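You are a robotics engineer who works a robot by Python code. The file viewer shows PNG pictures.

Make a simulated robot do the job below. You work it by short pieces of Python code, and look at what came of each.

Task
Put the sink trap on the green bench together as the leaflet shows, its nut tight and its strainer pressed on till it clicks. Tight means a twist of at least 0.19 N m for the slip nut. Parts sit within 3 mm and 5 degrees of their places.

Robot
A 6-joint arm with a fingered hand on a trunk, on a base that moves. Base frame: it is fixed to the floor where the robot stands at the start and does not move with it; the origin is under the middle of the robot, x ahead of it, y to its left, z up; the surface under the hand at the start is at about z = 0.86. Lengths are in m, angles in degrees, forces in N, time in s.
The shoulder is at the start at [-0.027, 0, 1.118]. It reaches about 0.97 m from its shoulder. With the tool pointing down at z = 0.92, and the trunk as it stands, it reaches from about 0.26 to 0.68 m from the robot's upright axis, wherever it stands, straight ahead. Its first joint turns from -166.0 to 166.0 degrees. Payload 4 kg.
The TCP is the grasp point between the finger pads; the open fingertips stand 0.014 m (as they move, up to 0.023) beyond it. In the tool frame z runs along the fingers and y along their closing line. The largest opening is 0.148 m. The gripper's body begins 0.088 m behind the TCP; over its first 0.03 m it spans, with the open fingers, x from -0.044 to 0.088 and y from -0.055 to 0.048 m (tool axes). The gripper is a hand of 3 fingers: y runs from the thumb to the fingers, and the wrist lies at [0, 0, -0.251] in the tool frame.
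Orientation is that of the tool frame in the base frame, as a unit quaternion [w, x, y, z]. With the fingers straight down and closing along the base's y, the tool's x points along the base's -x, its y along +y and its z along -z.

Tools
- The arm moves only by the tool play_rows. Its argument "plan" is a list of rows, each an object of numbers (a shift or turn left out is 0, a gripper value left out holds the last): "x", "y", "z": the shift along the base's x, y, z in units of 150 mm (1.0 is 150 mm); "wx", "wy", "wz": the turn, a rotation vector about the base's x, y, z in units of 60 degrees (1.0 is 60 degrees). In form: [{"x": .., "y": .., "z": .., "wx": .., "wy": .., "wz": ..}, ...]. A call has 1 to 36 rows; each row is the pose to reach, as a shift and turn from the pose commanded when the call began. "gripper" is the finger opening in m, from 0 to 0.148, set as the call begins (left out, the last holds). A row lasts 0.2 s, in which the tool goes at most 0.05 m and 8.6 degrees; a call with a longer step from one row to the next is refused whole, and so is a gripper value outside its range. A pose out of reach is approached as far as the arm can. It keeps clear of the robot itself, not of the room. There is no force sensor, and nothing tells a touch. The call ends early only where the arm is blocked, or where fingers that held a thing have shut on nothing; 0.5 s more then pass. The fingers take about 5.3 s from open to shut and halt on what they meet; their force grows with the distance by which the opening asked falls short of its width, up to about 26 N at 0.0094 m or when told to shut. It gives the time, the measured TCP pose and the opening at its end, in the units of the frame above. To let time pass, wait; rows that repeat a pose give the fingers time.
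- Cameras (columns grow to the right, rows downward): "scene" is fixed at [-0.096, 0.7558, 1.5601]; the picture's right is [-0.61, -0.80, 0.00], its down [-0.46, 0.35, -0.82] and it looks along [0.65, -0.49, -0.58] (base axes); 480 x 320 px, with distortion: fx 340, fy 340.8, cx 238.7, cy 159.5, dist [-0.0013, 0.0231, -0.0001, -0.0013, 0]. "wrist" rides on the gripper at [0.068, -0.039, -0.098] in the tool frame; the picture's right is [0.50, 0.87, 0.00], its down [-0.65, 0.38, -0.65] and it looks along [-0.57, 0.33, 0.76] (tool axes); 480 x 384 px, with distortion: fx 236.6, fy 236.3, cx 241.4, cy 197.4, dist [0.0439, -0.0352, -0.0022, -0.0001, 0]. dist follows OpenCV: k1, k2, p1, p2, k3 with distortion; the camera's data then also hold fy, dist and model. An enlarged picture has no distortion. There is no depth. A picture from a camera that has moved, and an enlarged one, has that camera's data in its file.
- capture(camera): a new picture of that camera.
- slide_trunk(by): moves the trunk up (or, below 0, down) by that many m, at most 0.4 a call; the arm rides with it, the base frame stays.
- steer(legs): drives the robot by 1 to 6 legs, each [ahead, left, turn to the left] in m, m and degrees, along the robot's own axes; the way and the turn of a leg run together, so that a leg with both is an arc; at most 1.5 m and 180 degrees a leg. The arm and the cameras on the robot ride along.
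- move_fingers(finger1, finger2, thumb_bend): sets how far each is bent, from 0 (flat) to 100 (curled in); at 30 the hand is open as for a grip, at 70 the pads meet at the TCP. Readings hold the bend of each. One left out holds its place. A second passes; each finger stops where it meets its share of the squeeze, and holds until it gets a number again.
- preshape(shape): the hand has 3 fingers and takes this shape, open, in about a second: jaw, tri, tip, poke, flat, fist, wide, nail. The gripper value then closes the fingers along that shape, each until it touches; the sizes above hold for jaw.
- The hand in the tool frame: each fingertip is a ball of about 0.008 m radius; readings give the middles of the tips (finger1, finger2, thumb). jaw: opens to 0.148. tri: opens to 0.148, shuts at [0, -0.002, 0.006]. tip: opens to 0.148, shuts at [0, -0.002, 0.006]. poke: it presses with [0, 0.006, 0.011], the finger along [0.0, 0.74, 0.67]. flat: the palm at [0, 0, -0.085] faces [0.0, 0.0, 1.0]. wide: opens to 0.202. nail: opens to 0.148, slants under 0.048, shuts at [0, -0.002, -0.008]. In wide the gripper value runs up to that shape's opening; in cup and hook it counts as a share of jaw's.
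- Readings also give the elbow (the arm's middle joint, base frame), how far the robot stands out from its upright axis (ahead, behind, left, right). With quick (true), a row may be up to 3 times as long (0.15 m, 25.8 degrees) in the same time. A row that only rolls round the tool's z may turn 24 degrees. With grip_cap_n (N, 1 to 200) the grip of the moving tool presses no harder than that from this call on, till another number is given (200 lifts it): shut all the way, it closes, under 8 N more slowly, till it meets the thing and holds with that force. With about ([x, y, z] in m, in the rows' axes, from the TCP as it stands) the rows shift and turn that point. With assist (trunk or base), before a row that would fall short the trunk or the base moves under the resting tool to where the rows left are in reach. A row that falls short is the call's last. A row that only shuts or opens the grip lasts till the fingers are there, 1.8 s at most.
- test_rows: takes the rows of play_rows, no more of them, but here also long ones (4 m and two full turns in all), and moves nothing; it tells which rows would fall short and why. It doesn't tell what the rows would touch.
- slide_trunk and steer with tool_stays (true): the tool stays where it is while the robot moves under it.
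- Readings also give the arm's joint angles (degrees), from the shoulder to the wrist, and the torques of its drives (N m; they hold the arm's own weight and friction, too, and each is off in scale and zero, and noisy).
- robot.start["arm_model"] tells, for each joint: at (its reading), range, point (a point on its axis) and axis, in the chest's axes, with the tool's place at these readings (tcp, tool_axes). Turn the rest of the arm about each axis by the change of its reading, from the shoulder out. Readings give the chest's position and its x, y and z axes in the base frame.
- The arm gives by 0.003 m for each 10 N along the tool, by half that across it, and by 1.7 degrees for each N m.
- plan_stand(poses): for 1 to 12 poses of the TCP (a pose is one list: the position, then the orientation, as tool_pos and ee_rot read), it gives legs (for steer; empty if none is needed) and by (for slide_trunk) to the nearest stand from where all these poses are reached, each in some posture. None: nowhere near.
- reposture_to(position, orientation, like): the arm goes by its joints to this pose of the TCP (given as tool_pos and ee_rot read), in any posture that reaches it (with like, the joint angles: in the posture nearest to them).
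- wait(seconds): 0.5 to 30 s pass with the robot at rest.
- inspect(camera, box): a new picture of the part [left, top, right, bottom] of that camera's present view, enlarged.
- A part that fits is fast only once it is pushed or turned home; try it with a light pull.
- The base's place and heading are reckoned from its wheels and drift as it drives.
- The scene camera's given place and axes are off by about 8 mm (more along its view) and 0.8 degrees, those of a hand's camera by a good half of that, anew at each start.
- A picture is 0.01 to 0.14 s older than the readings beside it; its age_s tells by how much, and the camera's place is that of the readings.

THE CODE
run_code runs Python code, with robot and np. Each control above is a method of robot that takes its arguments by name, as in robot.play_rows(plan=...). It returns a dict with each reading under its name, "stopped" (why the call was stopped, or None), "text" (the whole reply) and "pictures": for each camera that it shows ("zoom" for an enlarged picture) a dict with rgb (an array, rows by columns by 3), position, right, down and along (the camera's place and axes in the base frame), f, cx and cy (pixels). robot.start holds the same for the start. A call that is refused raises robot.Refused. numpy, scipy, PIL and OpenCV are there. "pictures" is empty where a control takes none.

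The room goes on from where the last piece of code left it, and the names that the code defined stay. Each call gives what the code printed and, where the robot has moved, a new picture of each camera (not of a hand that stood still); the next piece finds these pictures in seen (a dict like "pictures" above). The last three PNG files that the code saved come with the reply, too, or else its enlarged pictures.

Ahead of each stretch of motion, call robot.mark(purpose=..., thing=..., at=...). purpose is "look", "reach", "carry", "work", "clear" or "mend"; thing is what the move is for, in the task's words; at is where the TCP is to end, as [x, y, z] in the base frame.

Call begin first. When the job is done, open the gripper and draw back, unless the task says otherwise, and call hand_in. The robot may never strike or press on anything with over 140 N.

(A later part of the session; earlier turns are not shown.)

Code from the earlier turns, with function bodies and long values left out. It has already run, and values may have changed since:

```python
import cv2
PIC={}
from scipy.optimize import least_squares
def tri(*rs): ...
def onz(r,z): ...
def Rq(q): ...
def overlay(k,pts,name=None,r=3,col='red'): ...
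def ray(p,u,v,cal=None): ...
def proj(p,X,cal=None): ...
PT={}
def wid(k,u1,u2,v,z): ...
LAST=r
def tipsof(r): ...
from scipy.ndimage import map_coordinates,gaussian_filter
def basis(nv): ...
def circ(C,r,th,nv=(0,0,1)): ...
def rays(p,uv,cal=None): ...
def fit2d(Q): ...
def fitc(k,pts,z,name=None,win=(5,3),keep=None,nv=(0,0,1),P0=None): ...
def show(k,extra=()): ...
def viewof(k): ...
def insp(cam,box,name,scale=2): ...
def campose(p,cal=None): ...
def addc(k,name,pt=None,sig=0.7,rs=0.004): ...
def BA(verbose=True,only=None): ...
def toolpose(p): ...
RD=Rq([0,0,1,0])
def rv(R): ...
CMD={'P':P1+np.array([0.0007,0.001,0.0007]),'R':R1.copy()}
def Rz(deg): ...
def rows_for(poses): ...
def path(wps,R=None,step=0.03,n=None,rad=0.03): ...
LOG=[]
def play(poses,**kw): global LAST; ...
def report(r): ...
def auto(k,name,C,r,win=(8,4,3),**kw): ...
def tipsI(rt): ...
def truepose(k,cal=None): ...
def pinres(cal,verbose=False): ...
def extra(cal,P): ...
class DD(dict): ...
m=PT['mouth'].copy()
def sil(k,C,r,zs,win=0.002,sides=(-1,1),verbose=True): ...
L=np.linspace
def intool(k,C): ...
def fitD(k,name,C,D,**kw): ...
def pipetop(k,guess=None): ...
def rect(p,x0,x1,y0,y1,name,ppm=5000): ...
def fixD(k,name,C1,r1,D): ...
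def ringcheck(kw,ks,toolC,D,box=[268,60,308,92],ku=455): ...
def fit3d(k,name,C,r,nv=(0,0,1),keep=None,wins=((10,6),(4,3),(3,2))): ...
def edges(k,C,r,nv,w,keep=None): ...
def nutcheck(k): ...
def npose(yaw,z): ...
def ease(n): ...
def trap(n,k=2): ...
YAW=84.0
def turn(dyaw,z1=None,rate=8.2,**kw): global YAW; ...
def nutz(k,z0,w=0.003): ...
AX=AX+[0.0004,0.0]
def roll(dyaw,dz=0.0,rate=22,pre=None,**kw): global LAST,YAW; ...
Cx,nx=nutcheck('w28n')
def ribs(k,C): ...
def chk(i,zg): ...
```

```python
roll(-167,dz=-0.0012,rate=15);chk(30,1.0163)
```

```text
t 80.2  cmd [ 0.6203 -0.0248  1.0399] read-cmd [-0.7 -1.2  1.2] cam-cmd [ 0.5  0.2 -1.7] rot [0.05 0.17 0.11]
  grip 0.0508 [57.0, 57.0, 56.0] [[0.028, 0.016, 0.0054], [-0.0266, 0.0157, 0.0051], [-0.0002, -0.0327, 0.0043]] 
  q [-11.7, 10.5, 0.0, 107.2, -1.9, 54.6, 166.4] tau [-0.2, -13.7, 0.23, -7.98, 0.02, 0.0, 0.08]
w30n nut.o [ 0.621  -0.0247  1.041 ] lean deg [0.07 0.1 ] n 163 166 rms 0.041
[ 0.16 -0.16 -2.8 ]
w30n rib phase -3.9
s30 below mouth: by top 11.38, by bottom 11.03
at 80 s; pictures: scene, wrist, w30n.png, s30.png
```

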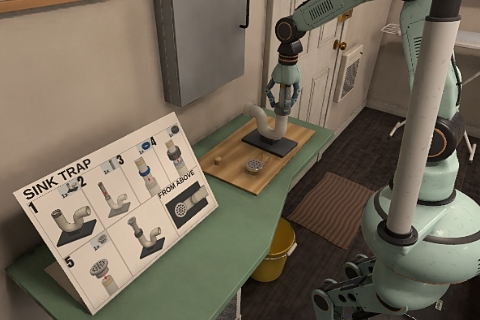

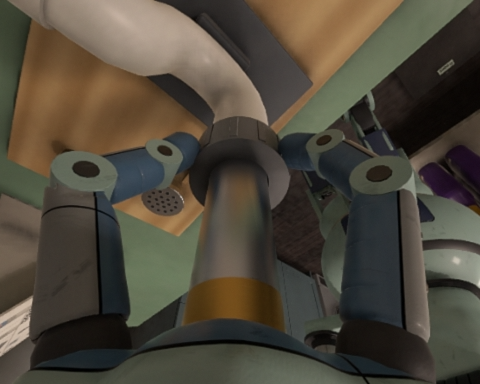

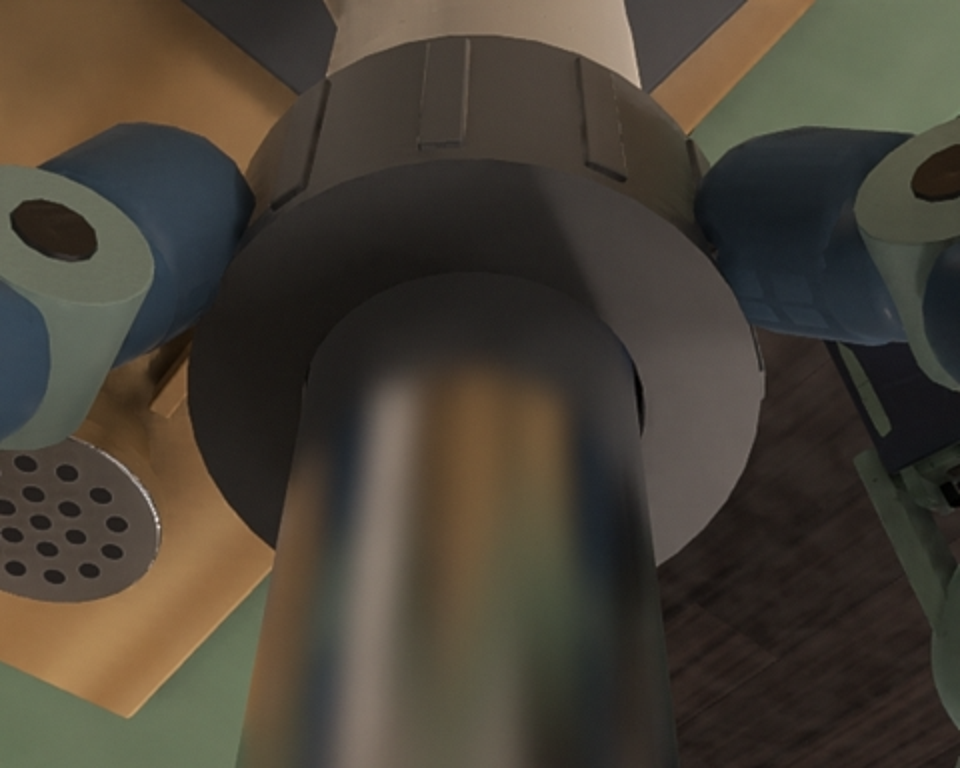

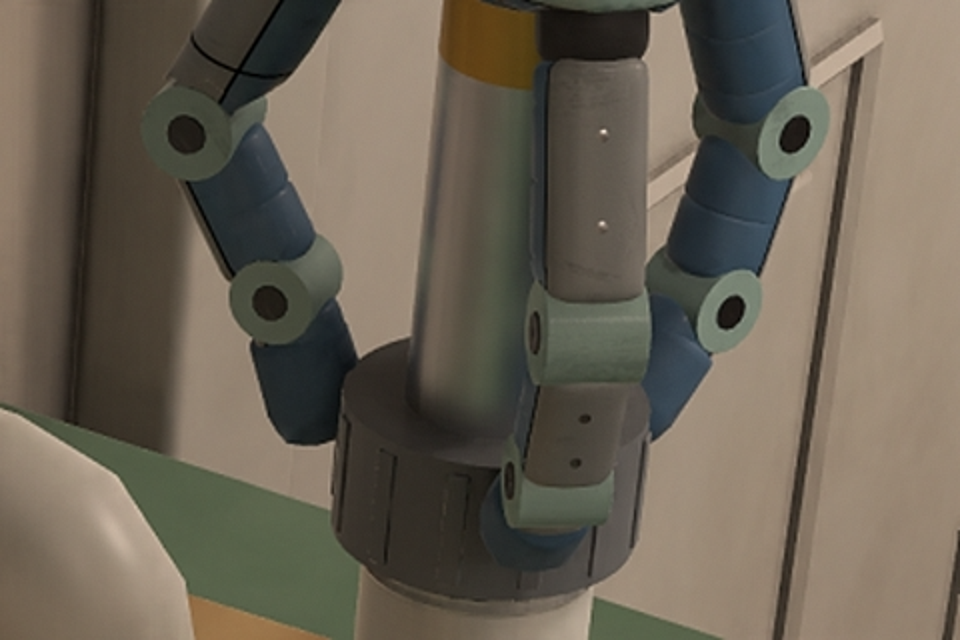

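```python
play([(CMD['P'],CMD['R'])],gripper=0.064)
roll(332,dz=0.0008)
play([(CMD['P'],CMD['R'])],gripper=0.0,grip_cap_n=16)
Cx,nx=nutcheck('w31n');ribs('w31n',Cx)
roll(-166,dz=-0.0012,rate=15);chk(32,1.015)
```

```text
t 81.2  cmd [ 0.6203 -0.0248  1.0399] read-cmd [-1.1 -1.   1.5] cam-cmd [ 0.9 -0.7 -0.3] rot [-0.    0.04 -0.15]
  grip 0.0644 [53.0, 53.0, 52.0] [[0.0336, 0.0201, 0.006], [-0.0338, 0.0201, 0.0049], [0.0006, -0.0397, 0.0063]] 
  q [-11.7, 10.5, 0.0, 107.2, -1.9, 54.6, 166.8] tau [0.07, -12.89, -0.5, -7.22, -0.06, -0.09, 0.04]
t 85.2  cmd [ 0.6203 -0.0248  1.0407] read-cmd [-1.1 -0.8  0.7] cam-cmd [ 1.2 -0.4 -0.3] rot [-0.05 -0.06  0.03]
  grip 0.0643 [53.0, 53.0, 52.0] [[0.0336, 0.0201, 0.006], [-0.0338, 0.0201, 0.0049], [0.0006, -0.0397, 0.0063]] 
  q [-11.8, 10.3, 0.0, 107.2, -2.1, 54.6, -165.3] tau [-0.36, -12.91, 0.15, -7.77, -0.09, 0.03, 0.06]
t 86.5  cmd [ 0.6203 -0.0248  1.0407] read-cmd [-0.9 -1.   0.5] cam-cmd [ 0.8 -0.4  0.3] rot [-0.17 -0.06  0.02]
  grip 0.0502 [57.0, 57.0, 56.0] [[0.0278, 0.016, 0.0062], [-0.0283, 0.0163, 0.0044], [0.0005, -0.0329, 0.0055]] 
  q [-11.8, 10.3, 0.0, 107.2, -2.1, 54.5, -165.2] tau [0.34, -13.13, -0.15, -6.91, 0.15, -0.08, 0.05]
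w31n nut.o [ 0.6214 -0.0252  1.0425] lean deg [0.01 0.18] n 132 141 rms 0.044
[ 0.   -0.3  -1.56]
w31n rib phase -4.4
t 89.7  cmd [ 0.6203 -0.0248  1.0395] read-cmd [0.5 0.5 0.2] cam-cmd [ 0.4 -0.4 -0.7] rot [-0.09 -0.01  0.03]
  grip 0.0502 [57.0, 57.0, 56.0] [[0.0275, 0.0158, 0.0058], [-0.0283, 0.0163, 0.0044], [0.0005, -0.0329, 0.0055]] 
  q [-11.8, 10.6, 0.0, 107.1, -2.1, 54.5, 0.7] tau [0.01, -13.06, -0.2, -7.4, 0.12, 0.16, 0.09]
w32n nut.o [ 0.6206 -0.0255  1.0404] lean deg [0.07 0.06] n 138 144 rms 0.054
[-0.28 -0.15 -1.61]
w32n rib phase -2.0
s32 below mouth: by top 12.43, by bottom 12.33
at 90 s; pictures: scene, wrist, w31n.png, w32n.png, s32.png
```

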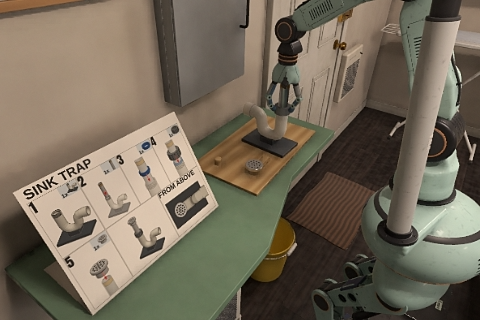

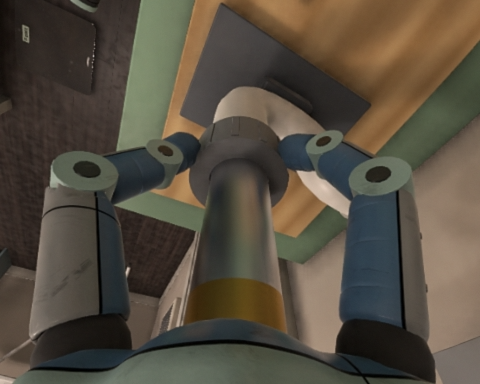

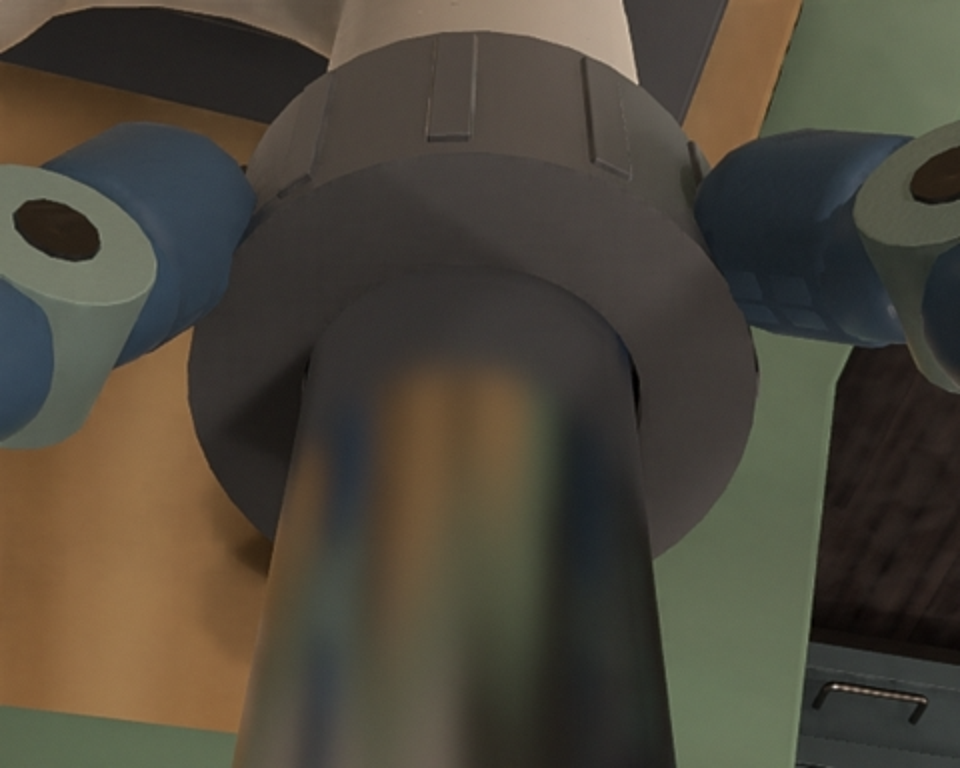

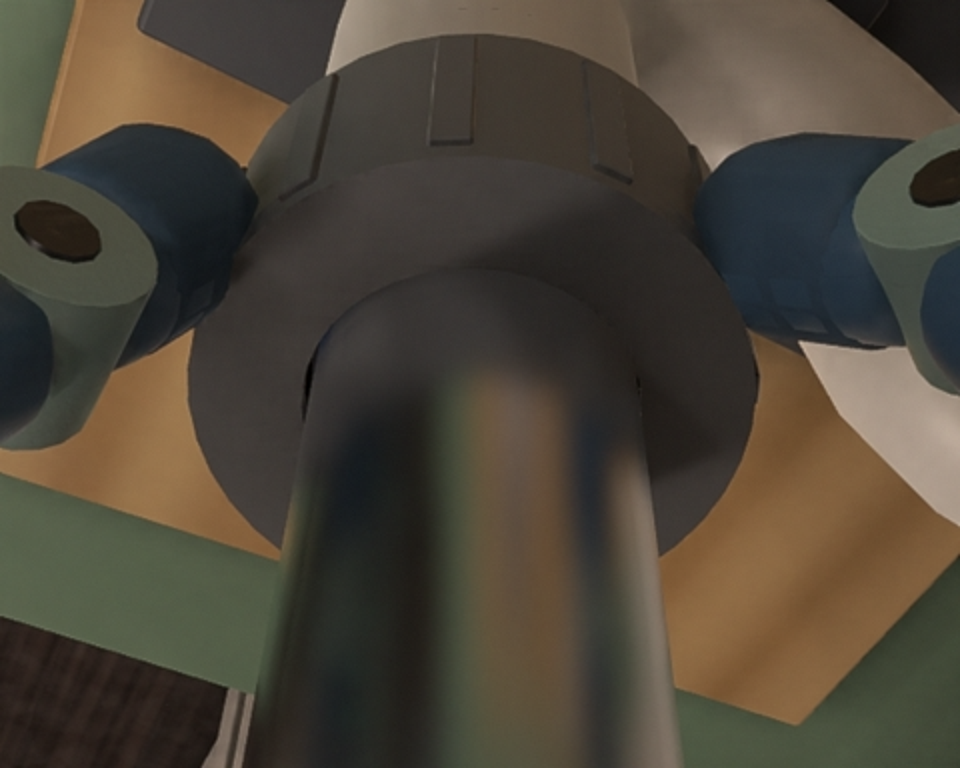

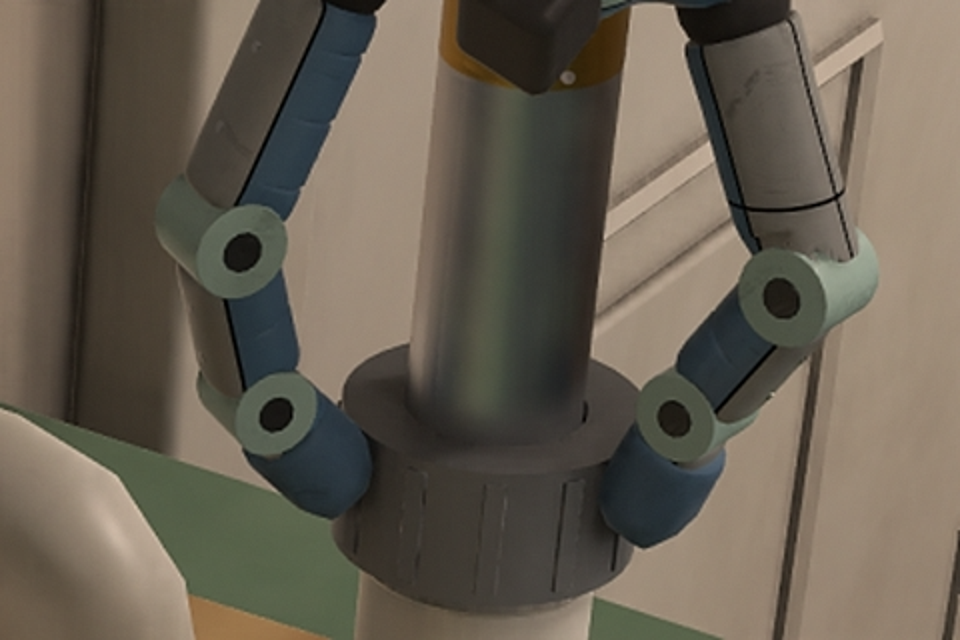

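```python
roll(-166,dz=-0.0012,rate=15);chk(33,1.014)
```

```text
t 92.8  cmd [ 0.6203 -0.0248  1.0383] read-cmd [-0.8 -0.1  0.4] cam-cmd [ 0.6 -0.9  0.7] rot [ 0.01 -0.03 -0.41]
  grip 0.0502 [57.0, 57.0, 56.0] [[0.0277, 0.0159, 0.0052], [-0.0283, 0.0163, 0.0044], [-0.0006, -0.0323, 0.0049]] 
  q [-11.7, 10.6, 0.0, 107.2, -1.9, 54.3, 166.9] tau [-1.0, -13.03, -0.28, -8.01, 0.34, -0.44, 0.16]
w33n nut.o [ 0.621  -0.0257  1.0407] lean deg [-0.    0.15] n 148 150 rms 0.042
[ 0.06 -0.06 -1.68]
w33n rib phase -2.8
s33 below mouth: by top 13.73, by bottom 13.33
at 93 s; pictures: scene, wrist, w33n.png, s33.png
```

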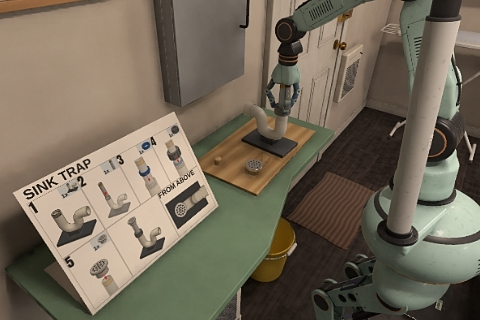

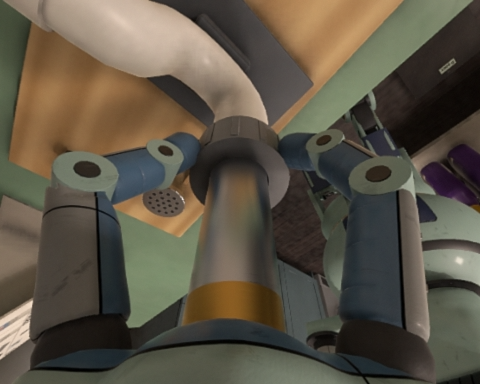

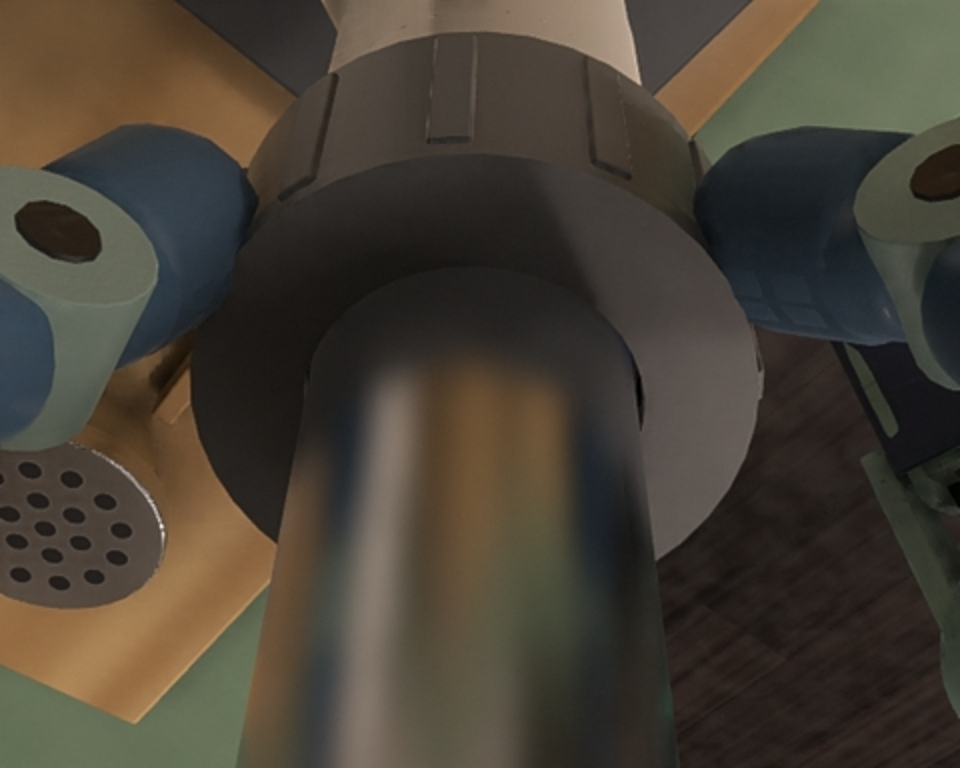

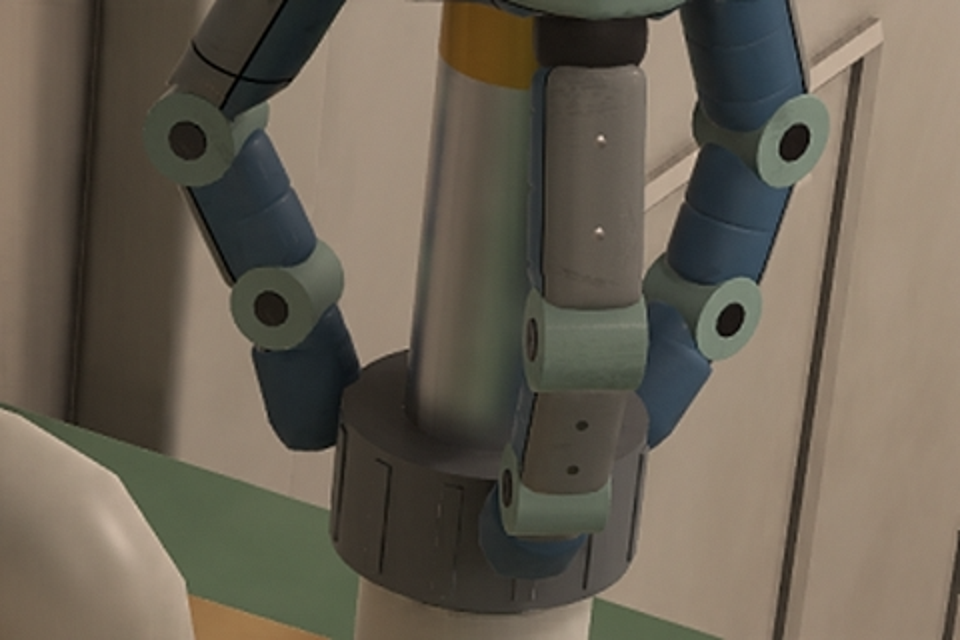

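```python
play([(CMD['P'],CMD['R'])],gripper=0.064)
roll(332)
play([(CMD['P'],CMD['R'])],gripper=0.0,grip_cap_n=16)
Cx,nx=nutcheck('w34n');ribs('w34n',Cx)
free=[r['joint torques'][6] for P,R,r in LOG if r['clock']<55 or r['grip_width']>0.06];print('zero',np.mean(free),np.std(free))
for i in range(3):
    r=roll(-70,dz=-0.0005,rate=12);chk(35+i,1.0132)
    if r['joint torques'][6]-np.mean(free)>0.13: break
```

```text
t 93.7  cmd [ 0.6203 -0.0248  1.0383] read-cmd [1.5 0.  0.2] cam-cmd [1.2 0.7 1.4] rot [ 0.15 -0.02 -0.02]
  grip 0.0639 [53.0, 53.0, 53.0] [[0.0351, 0.0198, 0.0059], [-0.035, 0.0195, 0.0063], [0.0003, -0.0403, 0.0062]] 
  q [-11.8, 10.7, 0.0, 107.1, -1.9, 54.3, 166.6] tau [0.38, -13.22, -0.07, -7.34, 0.03, -0.1, -0.01]
t 97.8  cmd [ 0.6203 -0.0248  1.0383] read-cmd [ 0.9  0.1 -0.2] cam-cmd [0.5 0.  0.1] rot [-0.08  0.34  0.1 ]
  grip 0.0642 [52.0, 53.0, 53.0] [[0.0351, 0.0198, 0.0059], [-0.035, 0.0195, 0.0063], [0.0003, -0.0403, 0.0062]] 
  q [-11.8, 10.8, 0.0, 107.1, -2.0, 54.6, -165.5] tau [0.04, -13.7, -0.83, -7.42, 0.06, 0.0, 0.06]
t 99.2  cmd [ 0.6203 -0.0248  1.0383] read-cmd [ 1.4  0.  -0.3] cam-cmd [ 1.  -0.6 -1.9] rot [-0.11  0.21  0.02]
  grip 0.0509 [57.0, 57.0, 56.0] [[0.029, 0.0159, 0.0052], [-0.028, 0.0158, 0.0052], [0.0, -0.0319, 0.004]] 
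  q [-11.7, 10.8, 0.0, 107.1, -2.0, 54.5, -165.4] tau [0.32, -13.67, -0.28, -7.43, 0.1, 0.1, 0.06]
w34n nut.o [ 0.6211 -0.0254  1.0388] lean deg [-0.11  0.11] n 146 149 rms 0.057
[ 0.06  0.24 -2.36]
w34n rib phase -3.0
zero 0.04060606060606061 0.02729628612094193
t 101.2  cmd [ 0.6203 -0.0248  1.0378] read-cmd [-0.1 -0.5 -0.8] cam-cmd [ 0.3 -0.2 -0.5] rot [ 0.11 -0.03  0.28]
  grip 0.0507 [57.0, 57.0, 56.0] [[0.0286, 0.0161, 0.005], [-0.0278, 0.0166, 0.0053], [0.0, -0.0319, 0.004]] 
  q [-11.7, 10.6, 0.0, 107.4, -1.8, 54.0, -95.8] tau [0.02, -14.16, -0.15, -8.06, 0.12, 0.26, 0.14]
w35n nut.o [ 0.6203 -0.0249  1.0396] lean deg [0.12 0.15] n 159 165 rms 0.050
[ 0.29  0.18 -2.22]
w35n rib phase -2.8
s35 below mouth: by top 14.13, by bottom 12.43
t 103.3  cmd [ 0.6203 -0.0248  1.0373] read-cmd [-0.6  2.9  1.1] cam-cmd [0.5 3.5 1.7] rot [-0.12  0.01  1.  ]
  grip 0.0489 [61.0, 59.0, 56.0] [[0.0189, 0.0176, 0.0035], [-0.0191, 0.0262, 0.0042], [0.0003, -0.0346, 0.0061]] 
  q [-12.1, 10.7, 0.0, 107.2, -2.2, 54.3, -26.0] tau [4.21, -12.07, -0.16, -5.97, -0.92, 0.97, 0.76]
w36n nut.o [ 0.6203 -0.0224  1.0417] lean deg [-0.02  2.15] n 16 24 rms 0.090
[-0.58 -1.05 -2.79]
w36n rib phase 3.0
s36 below mouth: by top 11.23, by bottom 13.43
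at 103 s; pictures: scene, wrist, s35.png, w36n.png, s36.png
```

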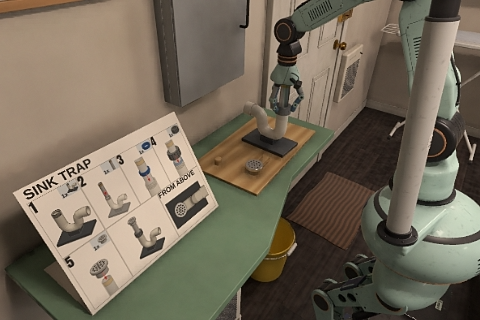

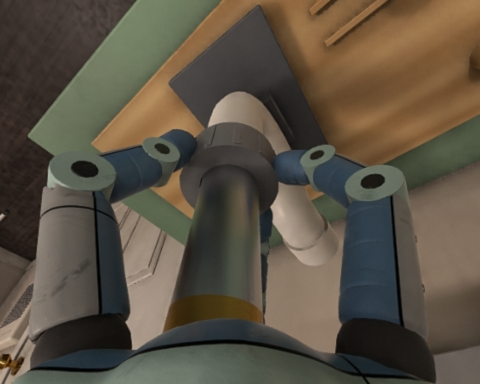

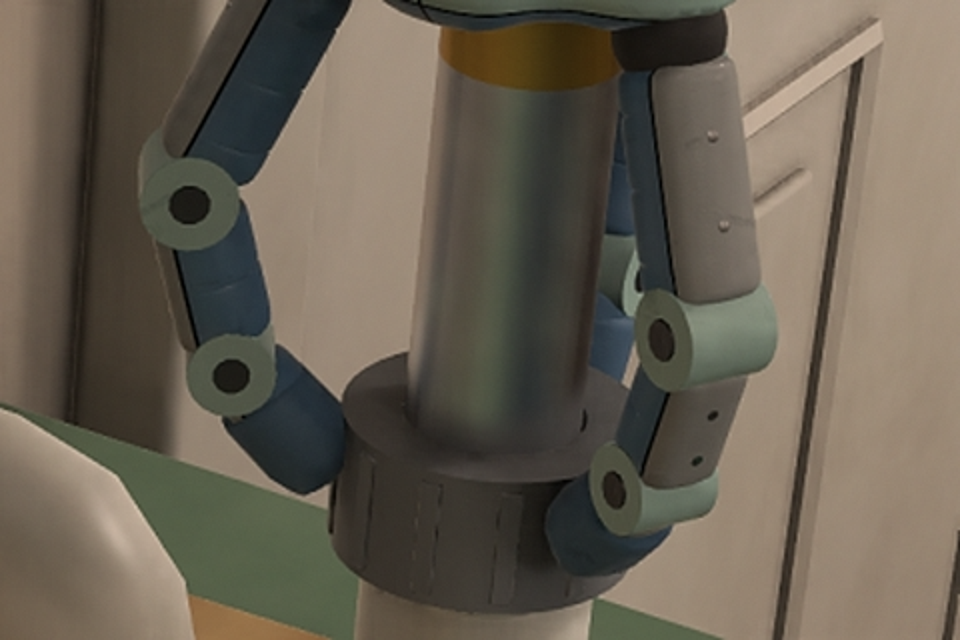

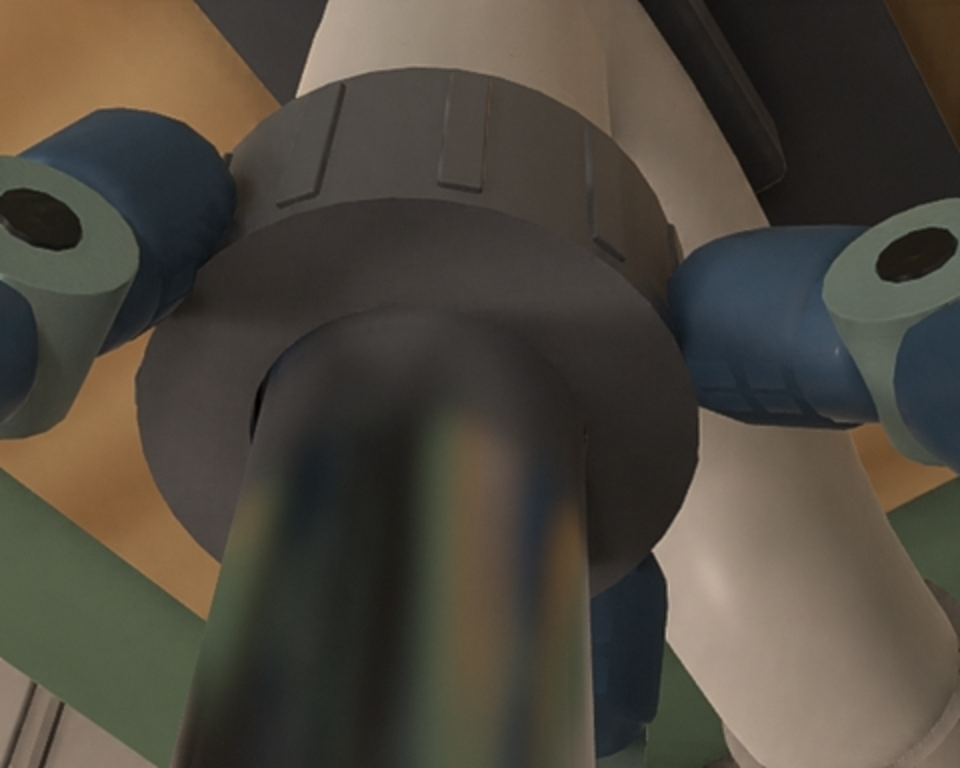

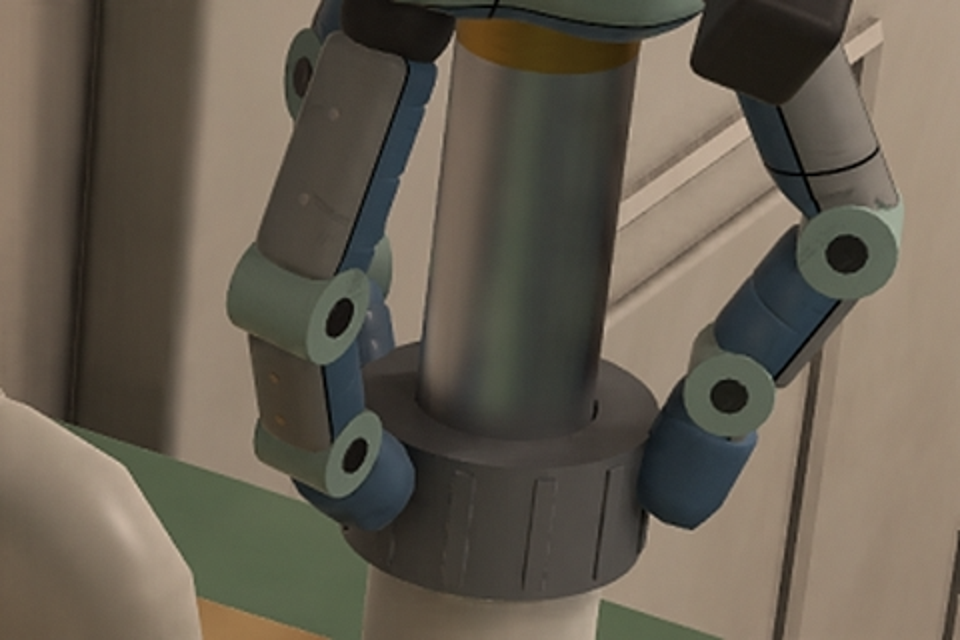

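```python
insp('scene',[190,90,340,200],'s36w');insp('wrist',[150,0,350,160],'w36pl');insp('scene',[235,120,305,165],'s36pl')
p4=PT['p2']+PT['p3']-PT['p1'];PL=np.array([PT['p1'],PT['p2'],p4,PT['p3']])
print(PL,proj('s36pl',PL))
```

```text
[[ 0.5591  0.0166  0.8851]
 [ 0.7318  0.0596  0.8851]
 [ 0.7593 -0.0459  0.8851]
 [ 0.5866 -0.089   0.885 ]] [[651.0677 503.2767]
 [ 89.049  267.0545]
 [314.512  109.2618]
 [859.7518 320.9974]]
at 103 s; pictures: s36w.png, w36pl.png, s36pl.png
```

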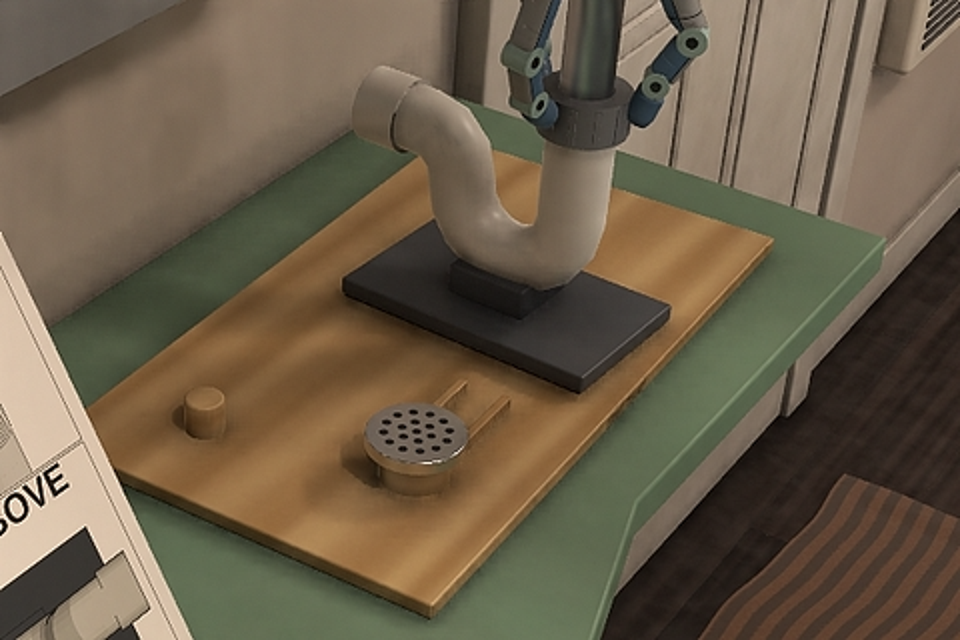

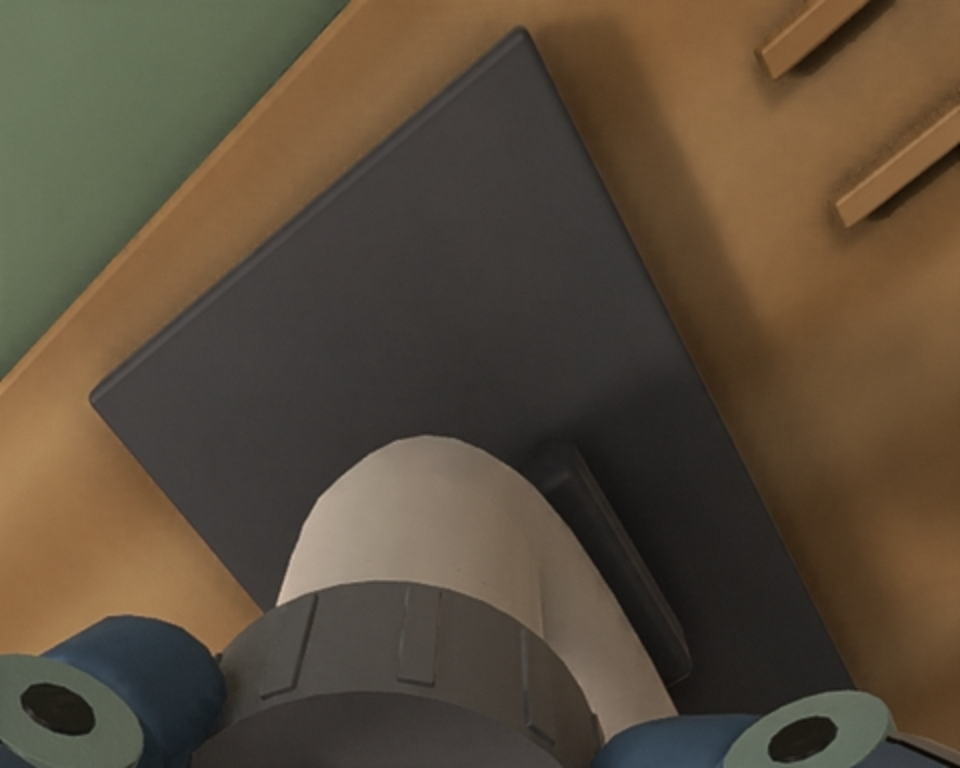

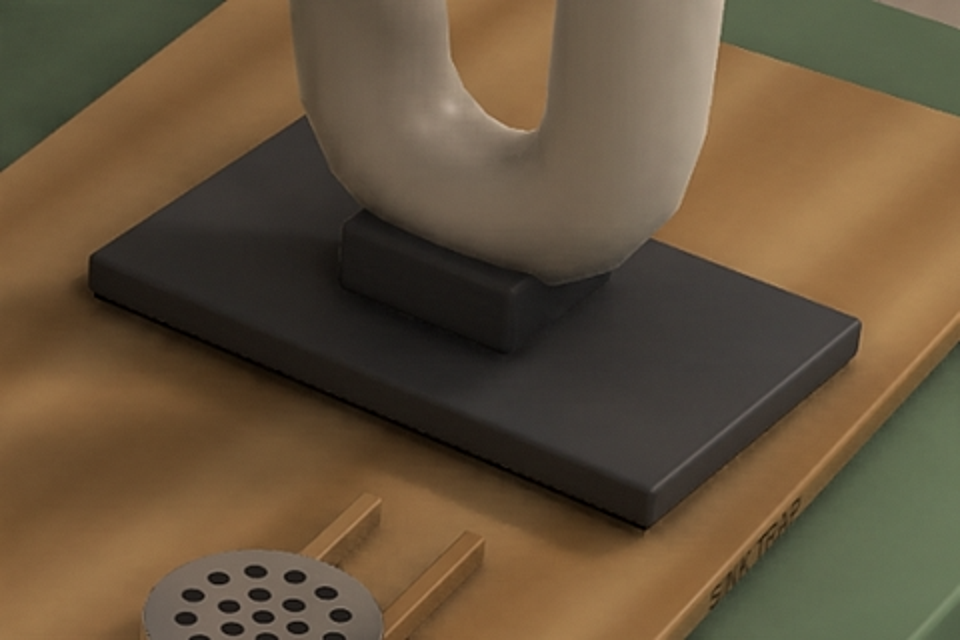

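```python
c=CMD['P'].copy()
robot.mark(purpose='clear',thing='slip nut',at=[float(c[0]),float(c[1]),1.16])
play([(c,CMD['R'])],gripper=0.074)
chk(37,1.0132);insp('scene',[235,120,305,165],'s37pl')
sil('s37',m,0.01588,L(1.06,1.066,8));sil('s37',m,0.01588,L(1.10,1.107,8));sil('s37pl',m,0.0212,L(0.97,0.98,8))
```

```text
t 104.6  cmd [ 0.6203 -0.0248  1.0373] read-cmd [-1.4 -0.5  0.6] cam-cmd [-0.2  0.2  0.6] rot [-0.19  0.05  0.16]
  grip 0.0739 [50.0, 50.0, 50.0] [[0.0395, 0.0232, 0.0054], [-0.0393, 0.0233, 0.0061], [0.0001, -0.0447, 0.0059]] 
  q [-11.8, 10.6, 0.0, 107.4, -2.2, 54.1, -25.3] tau [-0.15, -12.98, -0.48, -7.19, 0.05, 0.02, 0.0]
w37n nut.o [ 0.6212 -0.0245  1.04  ] lean deg [0.12 0.11] n 146 154 rms 0.035
[-0.65  0.9  -2.08]
w37n rib phase 8.9
s37 below mouth: by top 14.03, by bottom 14.23
s37 z 1.063 off -0.11 D 31.78 lat [-0.7354 -0.6777]
s37 z 1.104 off 0.68 D 30.46 lat [-0.7354 -0.6777]
s37pl z 0.975 off -0.21 D 41.98 lat [-0.7354 -0.6777]
at 105 s; pictures: scene, wrist, w37n.png, s37.png, s37pl.png
```

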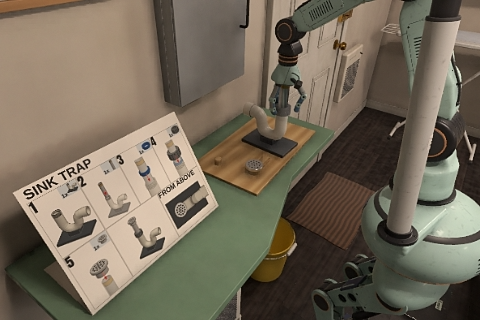

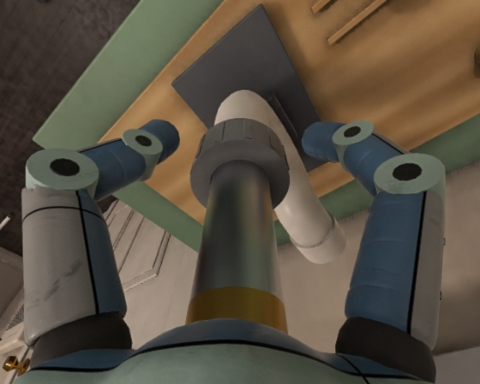

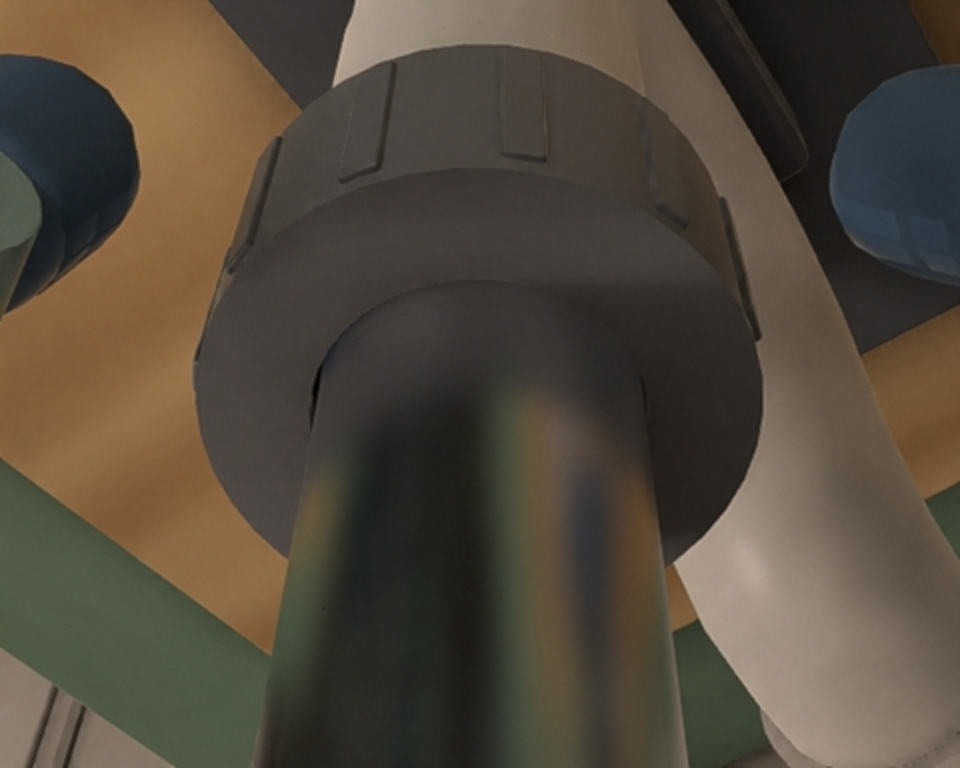

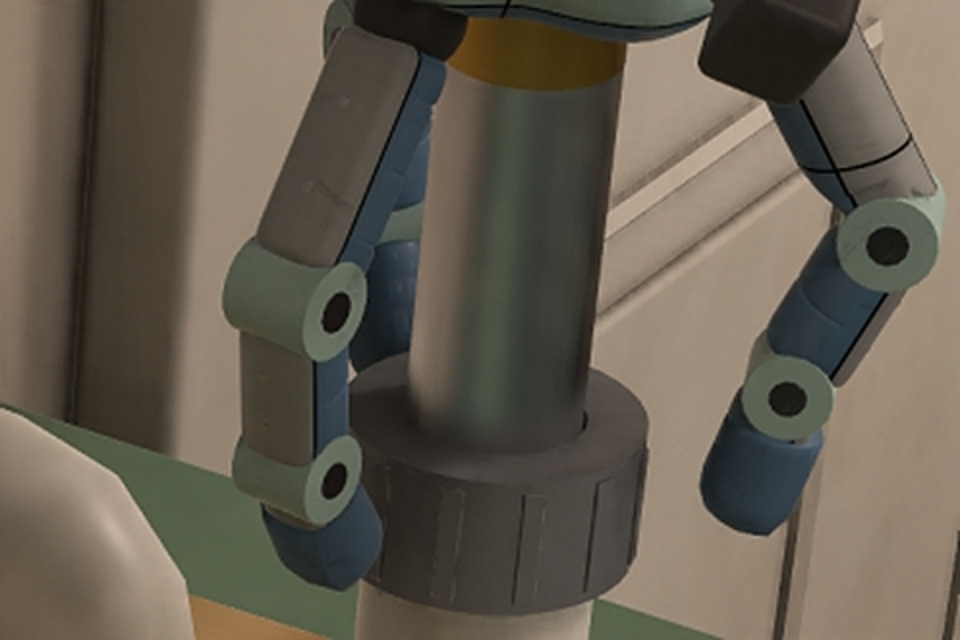

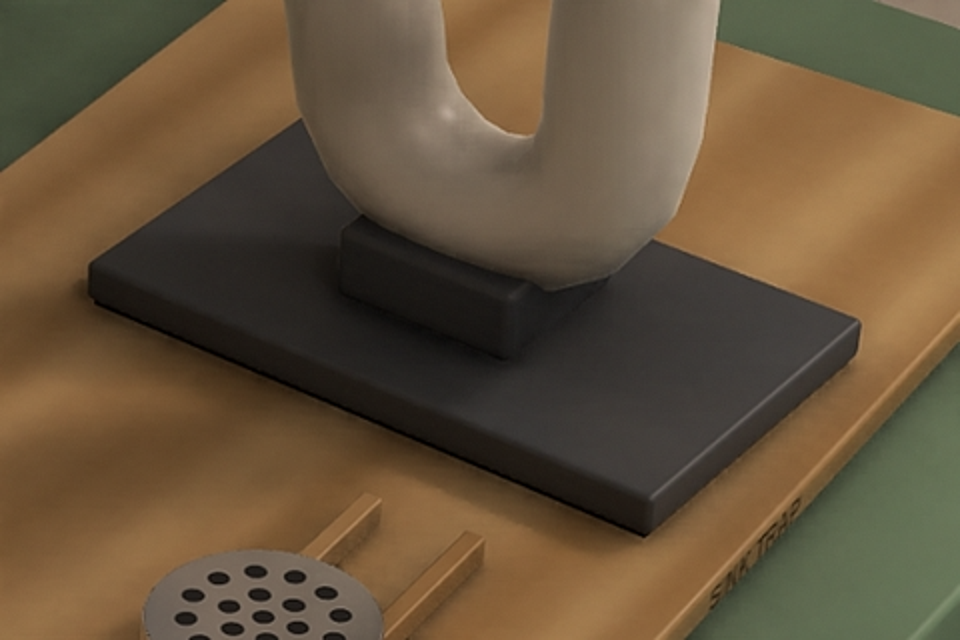

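```python
c=CMD['P'].copy();s_=PT['str'];T=np.array([s_[0],s_[1]+0.0008,0.94])
robot.mark(purpose='reach',thing='strainer',at=[float(T[0]),float(T[1]),0.905])
play(path([[c[0],c[1],1.175],[0.566,0.14,1.14],[T[0],T[1],1.0],T],R=RD,step=0.04,rad=0.03));YAW=0
insp('wrist',[165,80,315,205],'w38s');insp('scene',[262,76,306,116],'s38');insp('scene',[238,148,274,178],'s38s')
```

```text
t 108.8  cmd [0.5634 0.1443 0.94  ] read-cmd [-0.8 -0.3  0.8] cam-cmd [-0.4  0.9  0.8] rot [0.3  0.07 0.  ]
  grip 0.0739 [50.0, 50.0, 50.0] [[0.0395, 0.0232, 0.0054], [-0.0393, 0.0233, 0.0061], [0.0001, -0.0447, 0.0059]] 
  q [-34.1, 21.9, 0.0, 110.6, -6.5, 40.9, -51.4] tau [-0.47, -15.01, 0.04, -5.88, -0.03, -0.07, 0.01]
at 109 s; pictures: scene, wrist, w38s.png, s38.png, s38s.png
```

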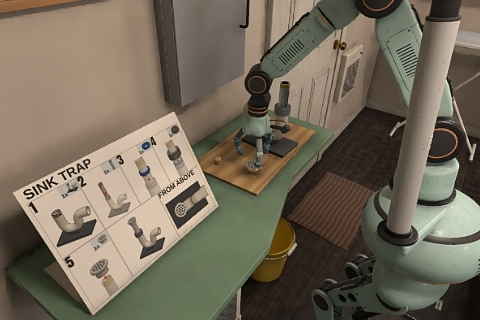

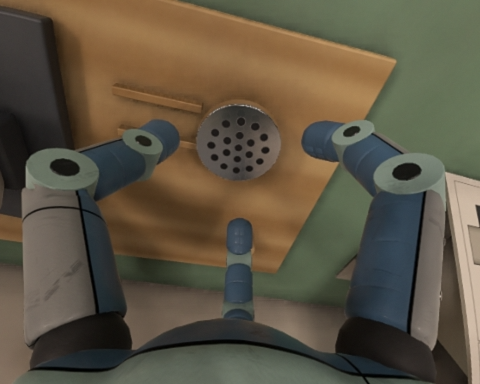

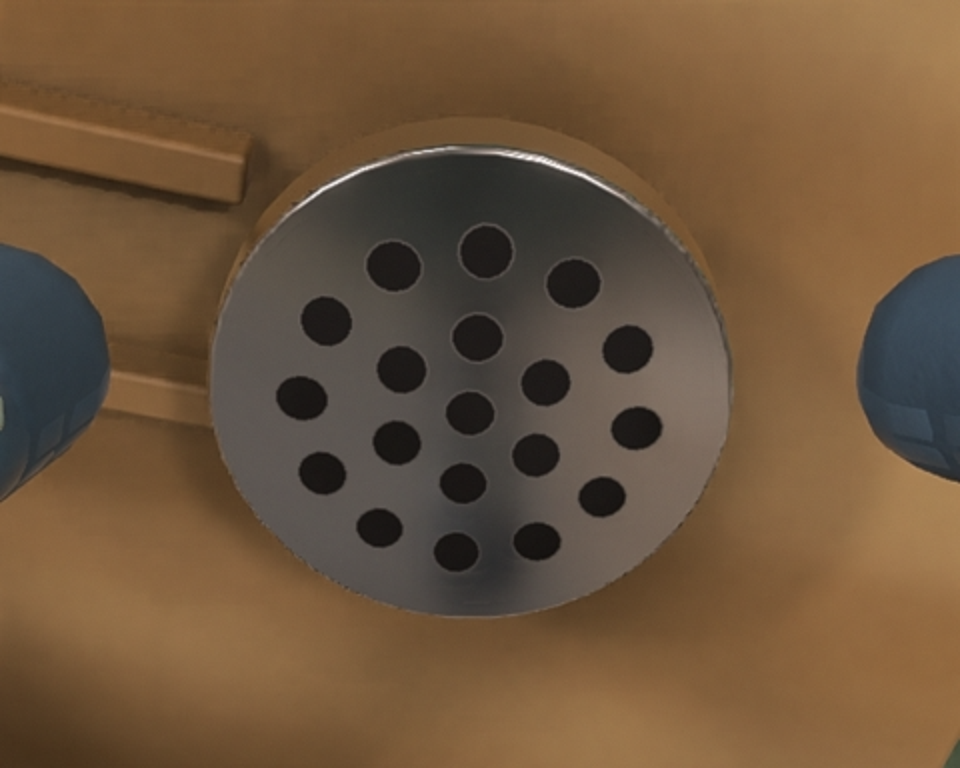

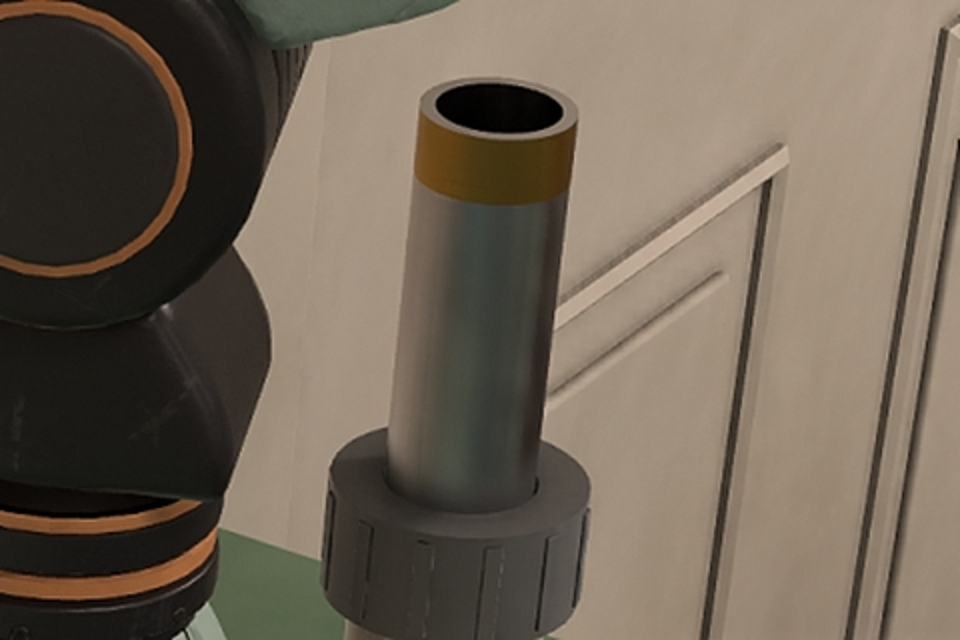

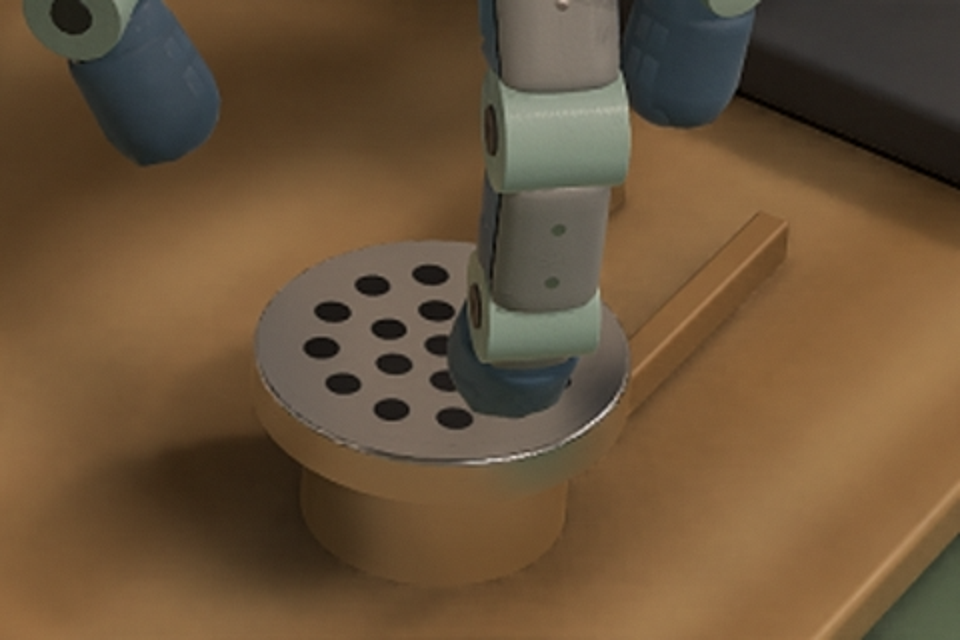

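```python
from scipy import ndimage as ndi
def holes(k,C,thr=None):
    p=PIC[k];s=p['scale'];g=gaussian_filter(p['rgb'].astype(float).mean(2),0.6)
    mask=np.zeros(g.shape,np.uint8);cv2.fillPoly(mask,[((proj(p,circ(C,0.0245,L(0,6.28,60)))+.5)/s-.5).round().astype(np.int32)],1)
    rp=np.linalg.norm(proj(p,C+0.003*np.r_[campose(p)[1][:,0]])-proj(p,C))/s
    bg=ndi.grey_closing(g,size=int(2.6*rp)|1);lo=np.percentile(g[mask>0],3)
    lab,n=ndi.label((g<(bg+lo)/2)&(bg-g>8)&(mask>0));ar=ndi.sum(np.ones_like(g),lab,range(1,n+1))
    cs=np.array([ndi.center_of_mass(lab==i+1)[::-1] for i in range(n) if ar[i]>0.4*ar.max()]);return (cs+.5)*s-.5
def holering(k,C):
    uv=holes(k,C);o,d=rays(k,uv);X=o+d*((C[2]-o[2])/d[:,2])[:,None];c=X.mean(0);r=np.linalg.norm(X-c,axis=1);print(k,len(uv),c,'outer r %.2f'%(1000*r[r>0.014].mean()));return uv,r
for k in ['w1p','w0c','s0a','w38s']: holering(k,s_ if k!='w38s' else onz(ray('w38s',470,413),s_[2]))
Cs=onz(ray('w38s',470,413),s_[2])
print('flange R',[np.linalg.norm(onz(ray('w38s',*uv),s_[2]-0.0007)-Cs)*1000 for uv in [(209,385),(733,385),(470,618)]])
so=least_squares(lambda x:[np.linalg.norm(onz(ray('w38s',475,116),x[0])[:2]-Cs[:2])-0.0283],[0.895],x_scale=1e-3);print('flange t',Cs[2]-so.x)
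show('s38s',[circ(s_+[0,0,dz],r_,L(0,6.28,50)) for dz,r_ in [(-0.0085,0.0283),(-0.0325,0.0203)]]);sil('s38s',s_,0.0203,L(0.872,0.876,6))
Cpt,_=fitc('s38',[(435,106),(498,83),(562,109),(498,132)],1.1218,'ptop.i');sil('s38',m,0.01588,L(1.05,1.056,8));sil('s38',m,0.01588,L(1.10,1.107,8))
print(intool('w38s',Cs))
```

```text
w1p 19 [0.5633 0.1434 0.9035] outer r 18.43
w0c 19 [0.5634 0.1433 0.9035] outer r 18.41
s0a 19 [0.5634 0.1436 0.9035] outer r 18.42
w38s 20 [0.5623 0.1439 0.9035] outer r 18.66
flange R [np.float64(28.411545945833513), np.float64(28.6122992012774), np.float64(28.467569479708178)]
flange t [0.0099]
s38s z 0.874 off -0.09 D 40.97 lat [-0.6781 -0.735 ]
s38 ptop.i [ 0.6204 -0.0247  1.1218] D 25.58 n 121 rms 0.014
s38 z 1.053 off -0.31 D 31.83 lat [-0.7354 -0.6777]
s38 z 1.104 off -0.15 D 31.71 lat [-0.7354 -0.6777]
[-0.41 -1.02 37.36]
at 109 s; pictures: s38s_o.png
```

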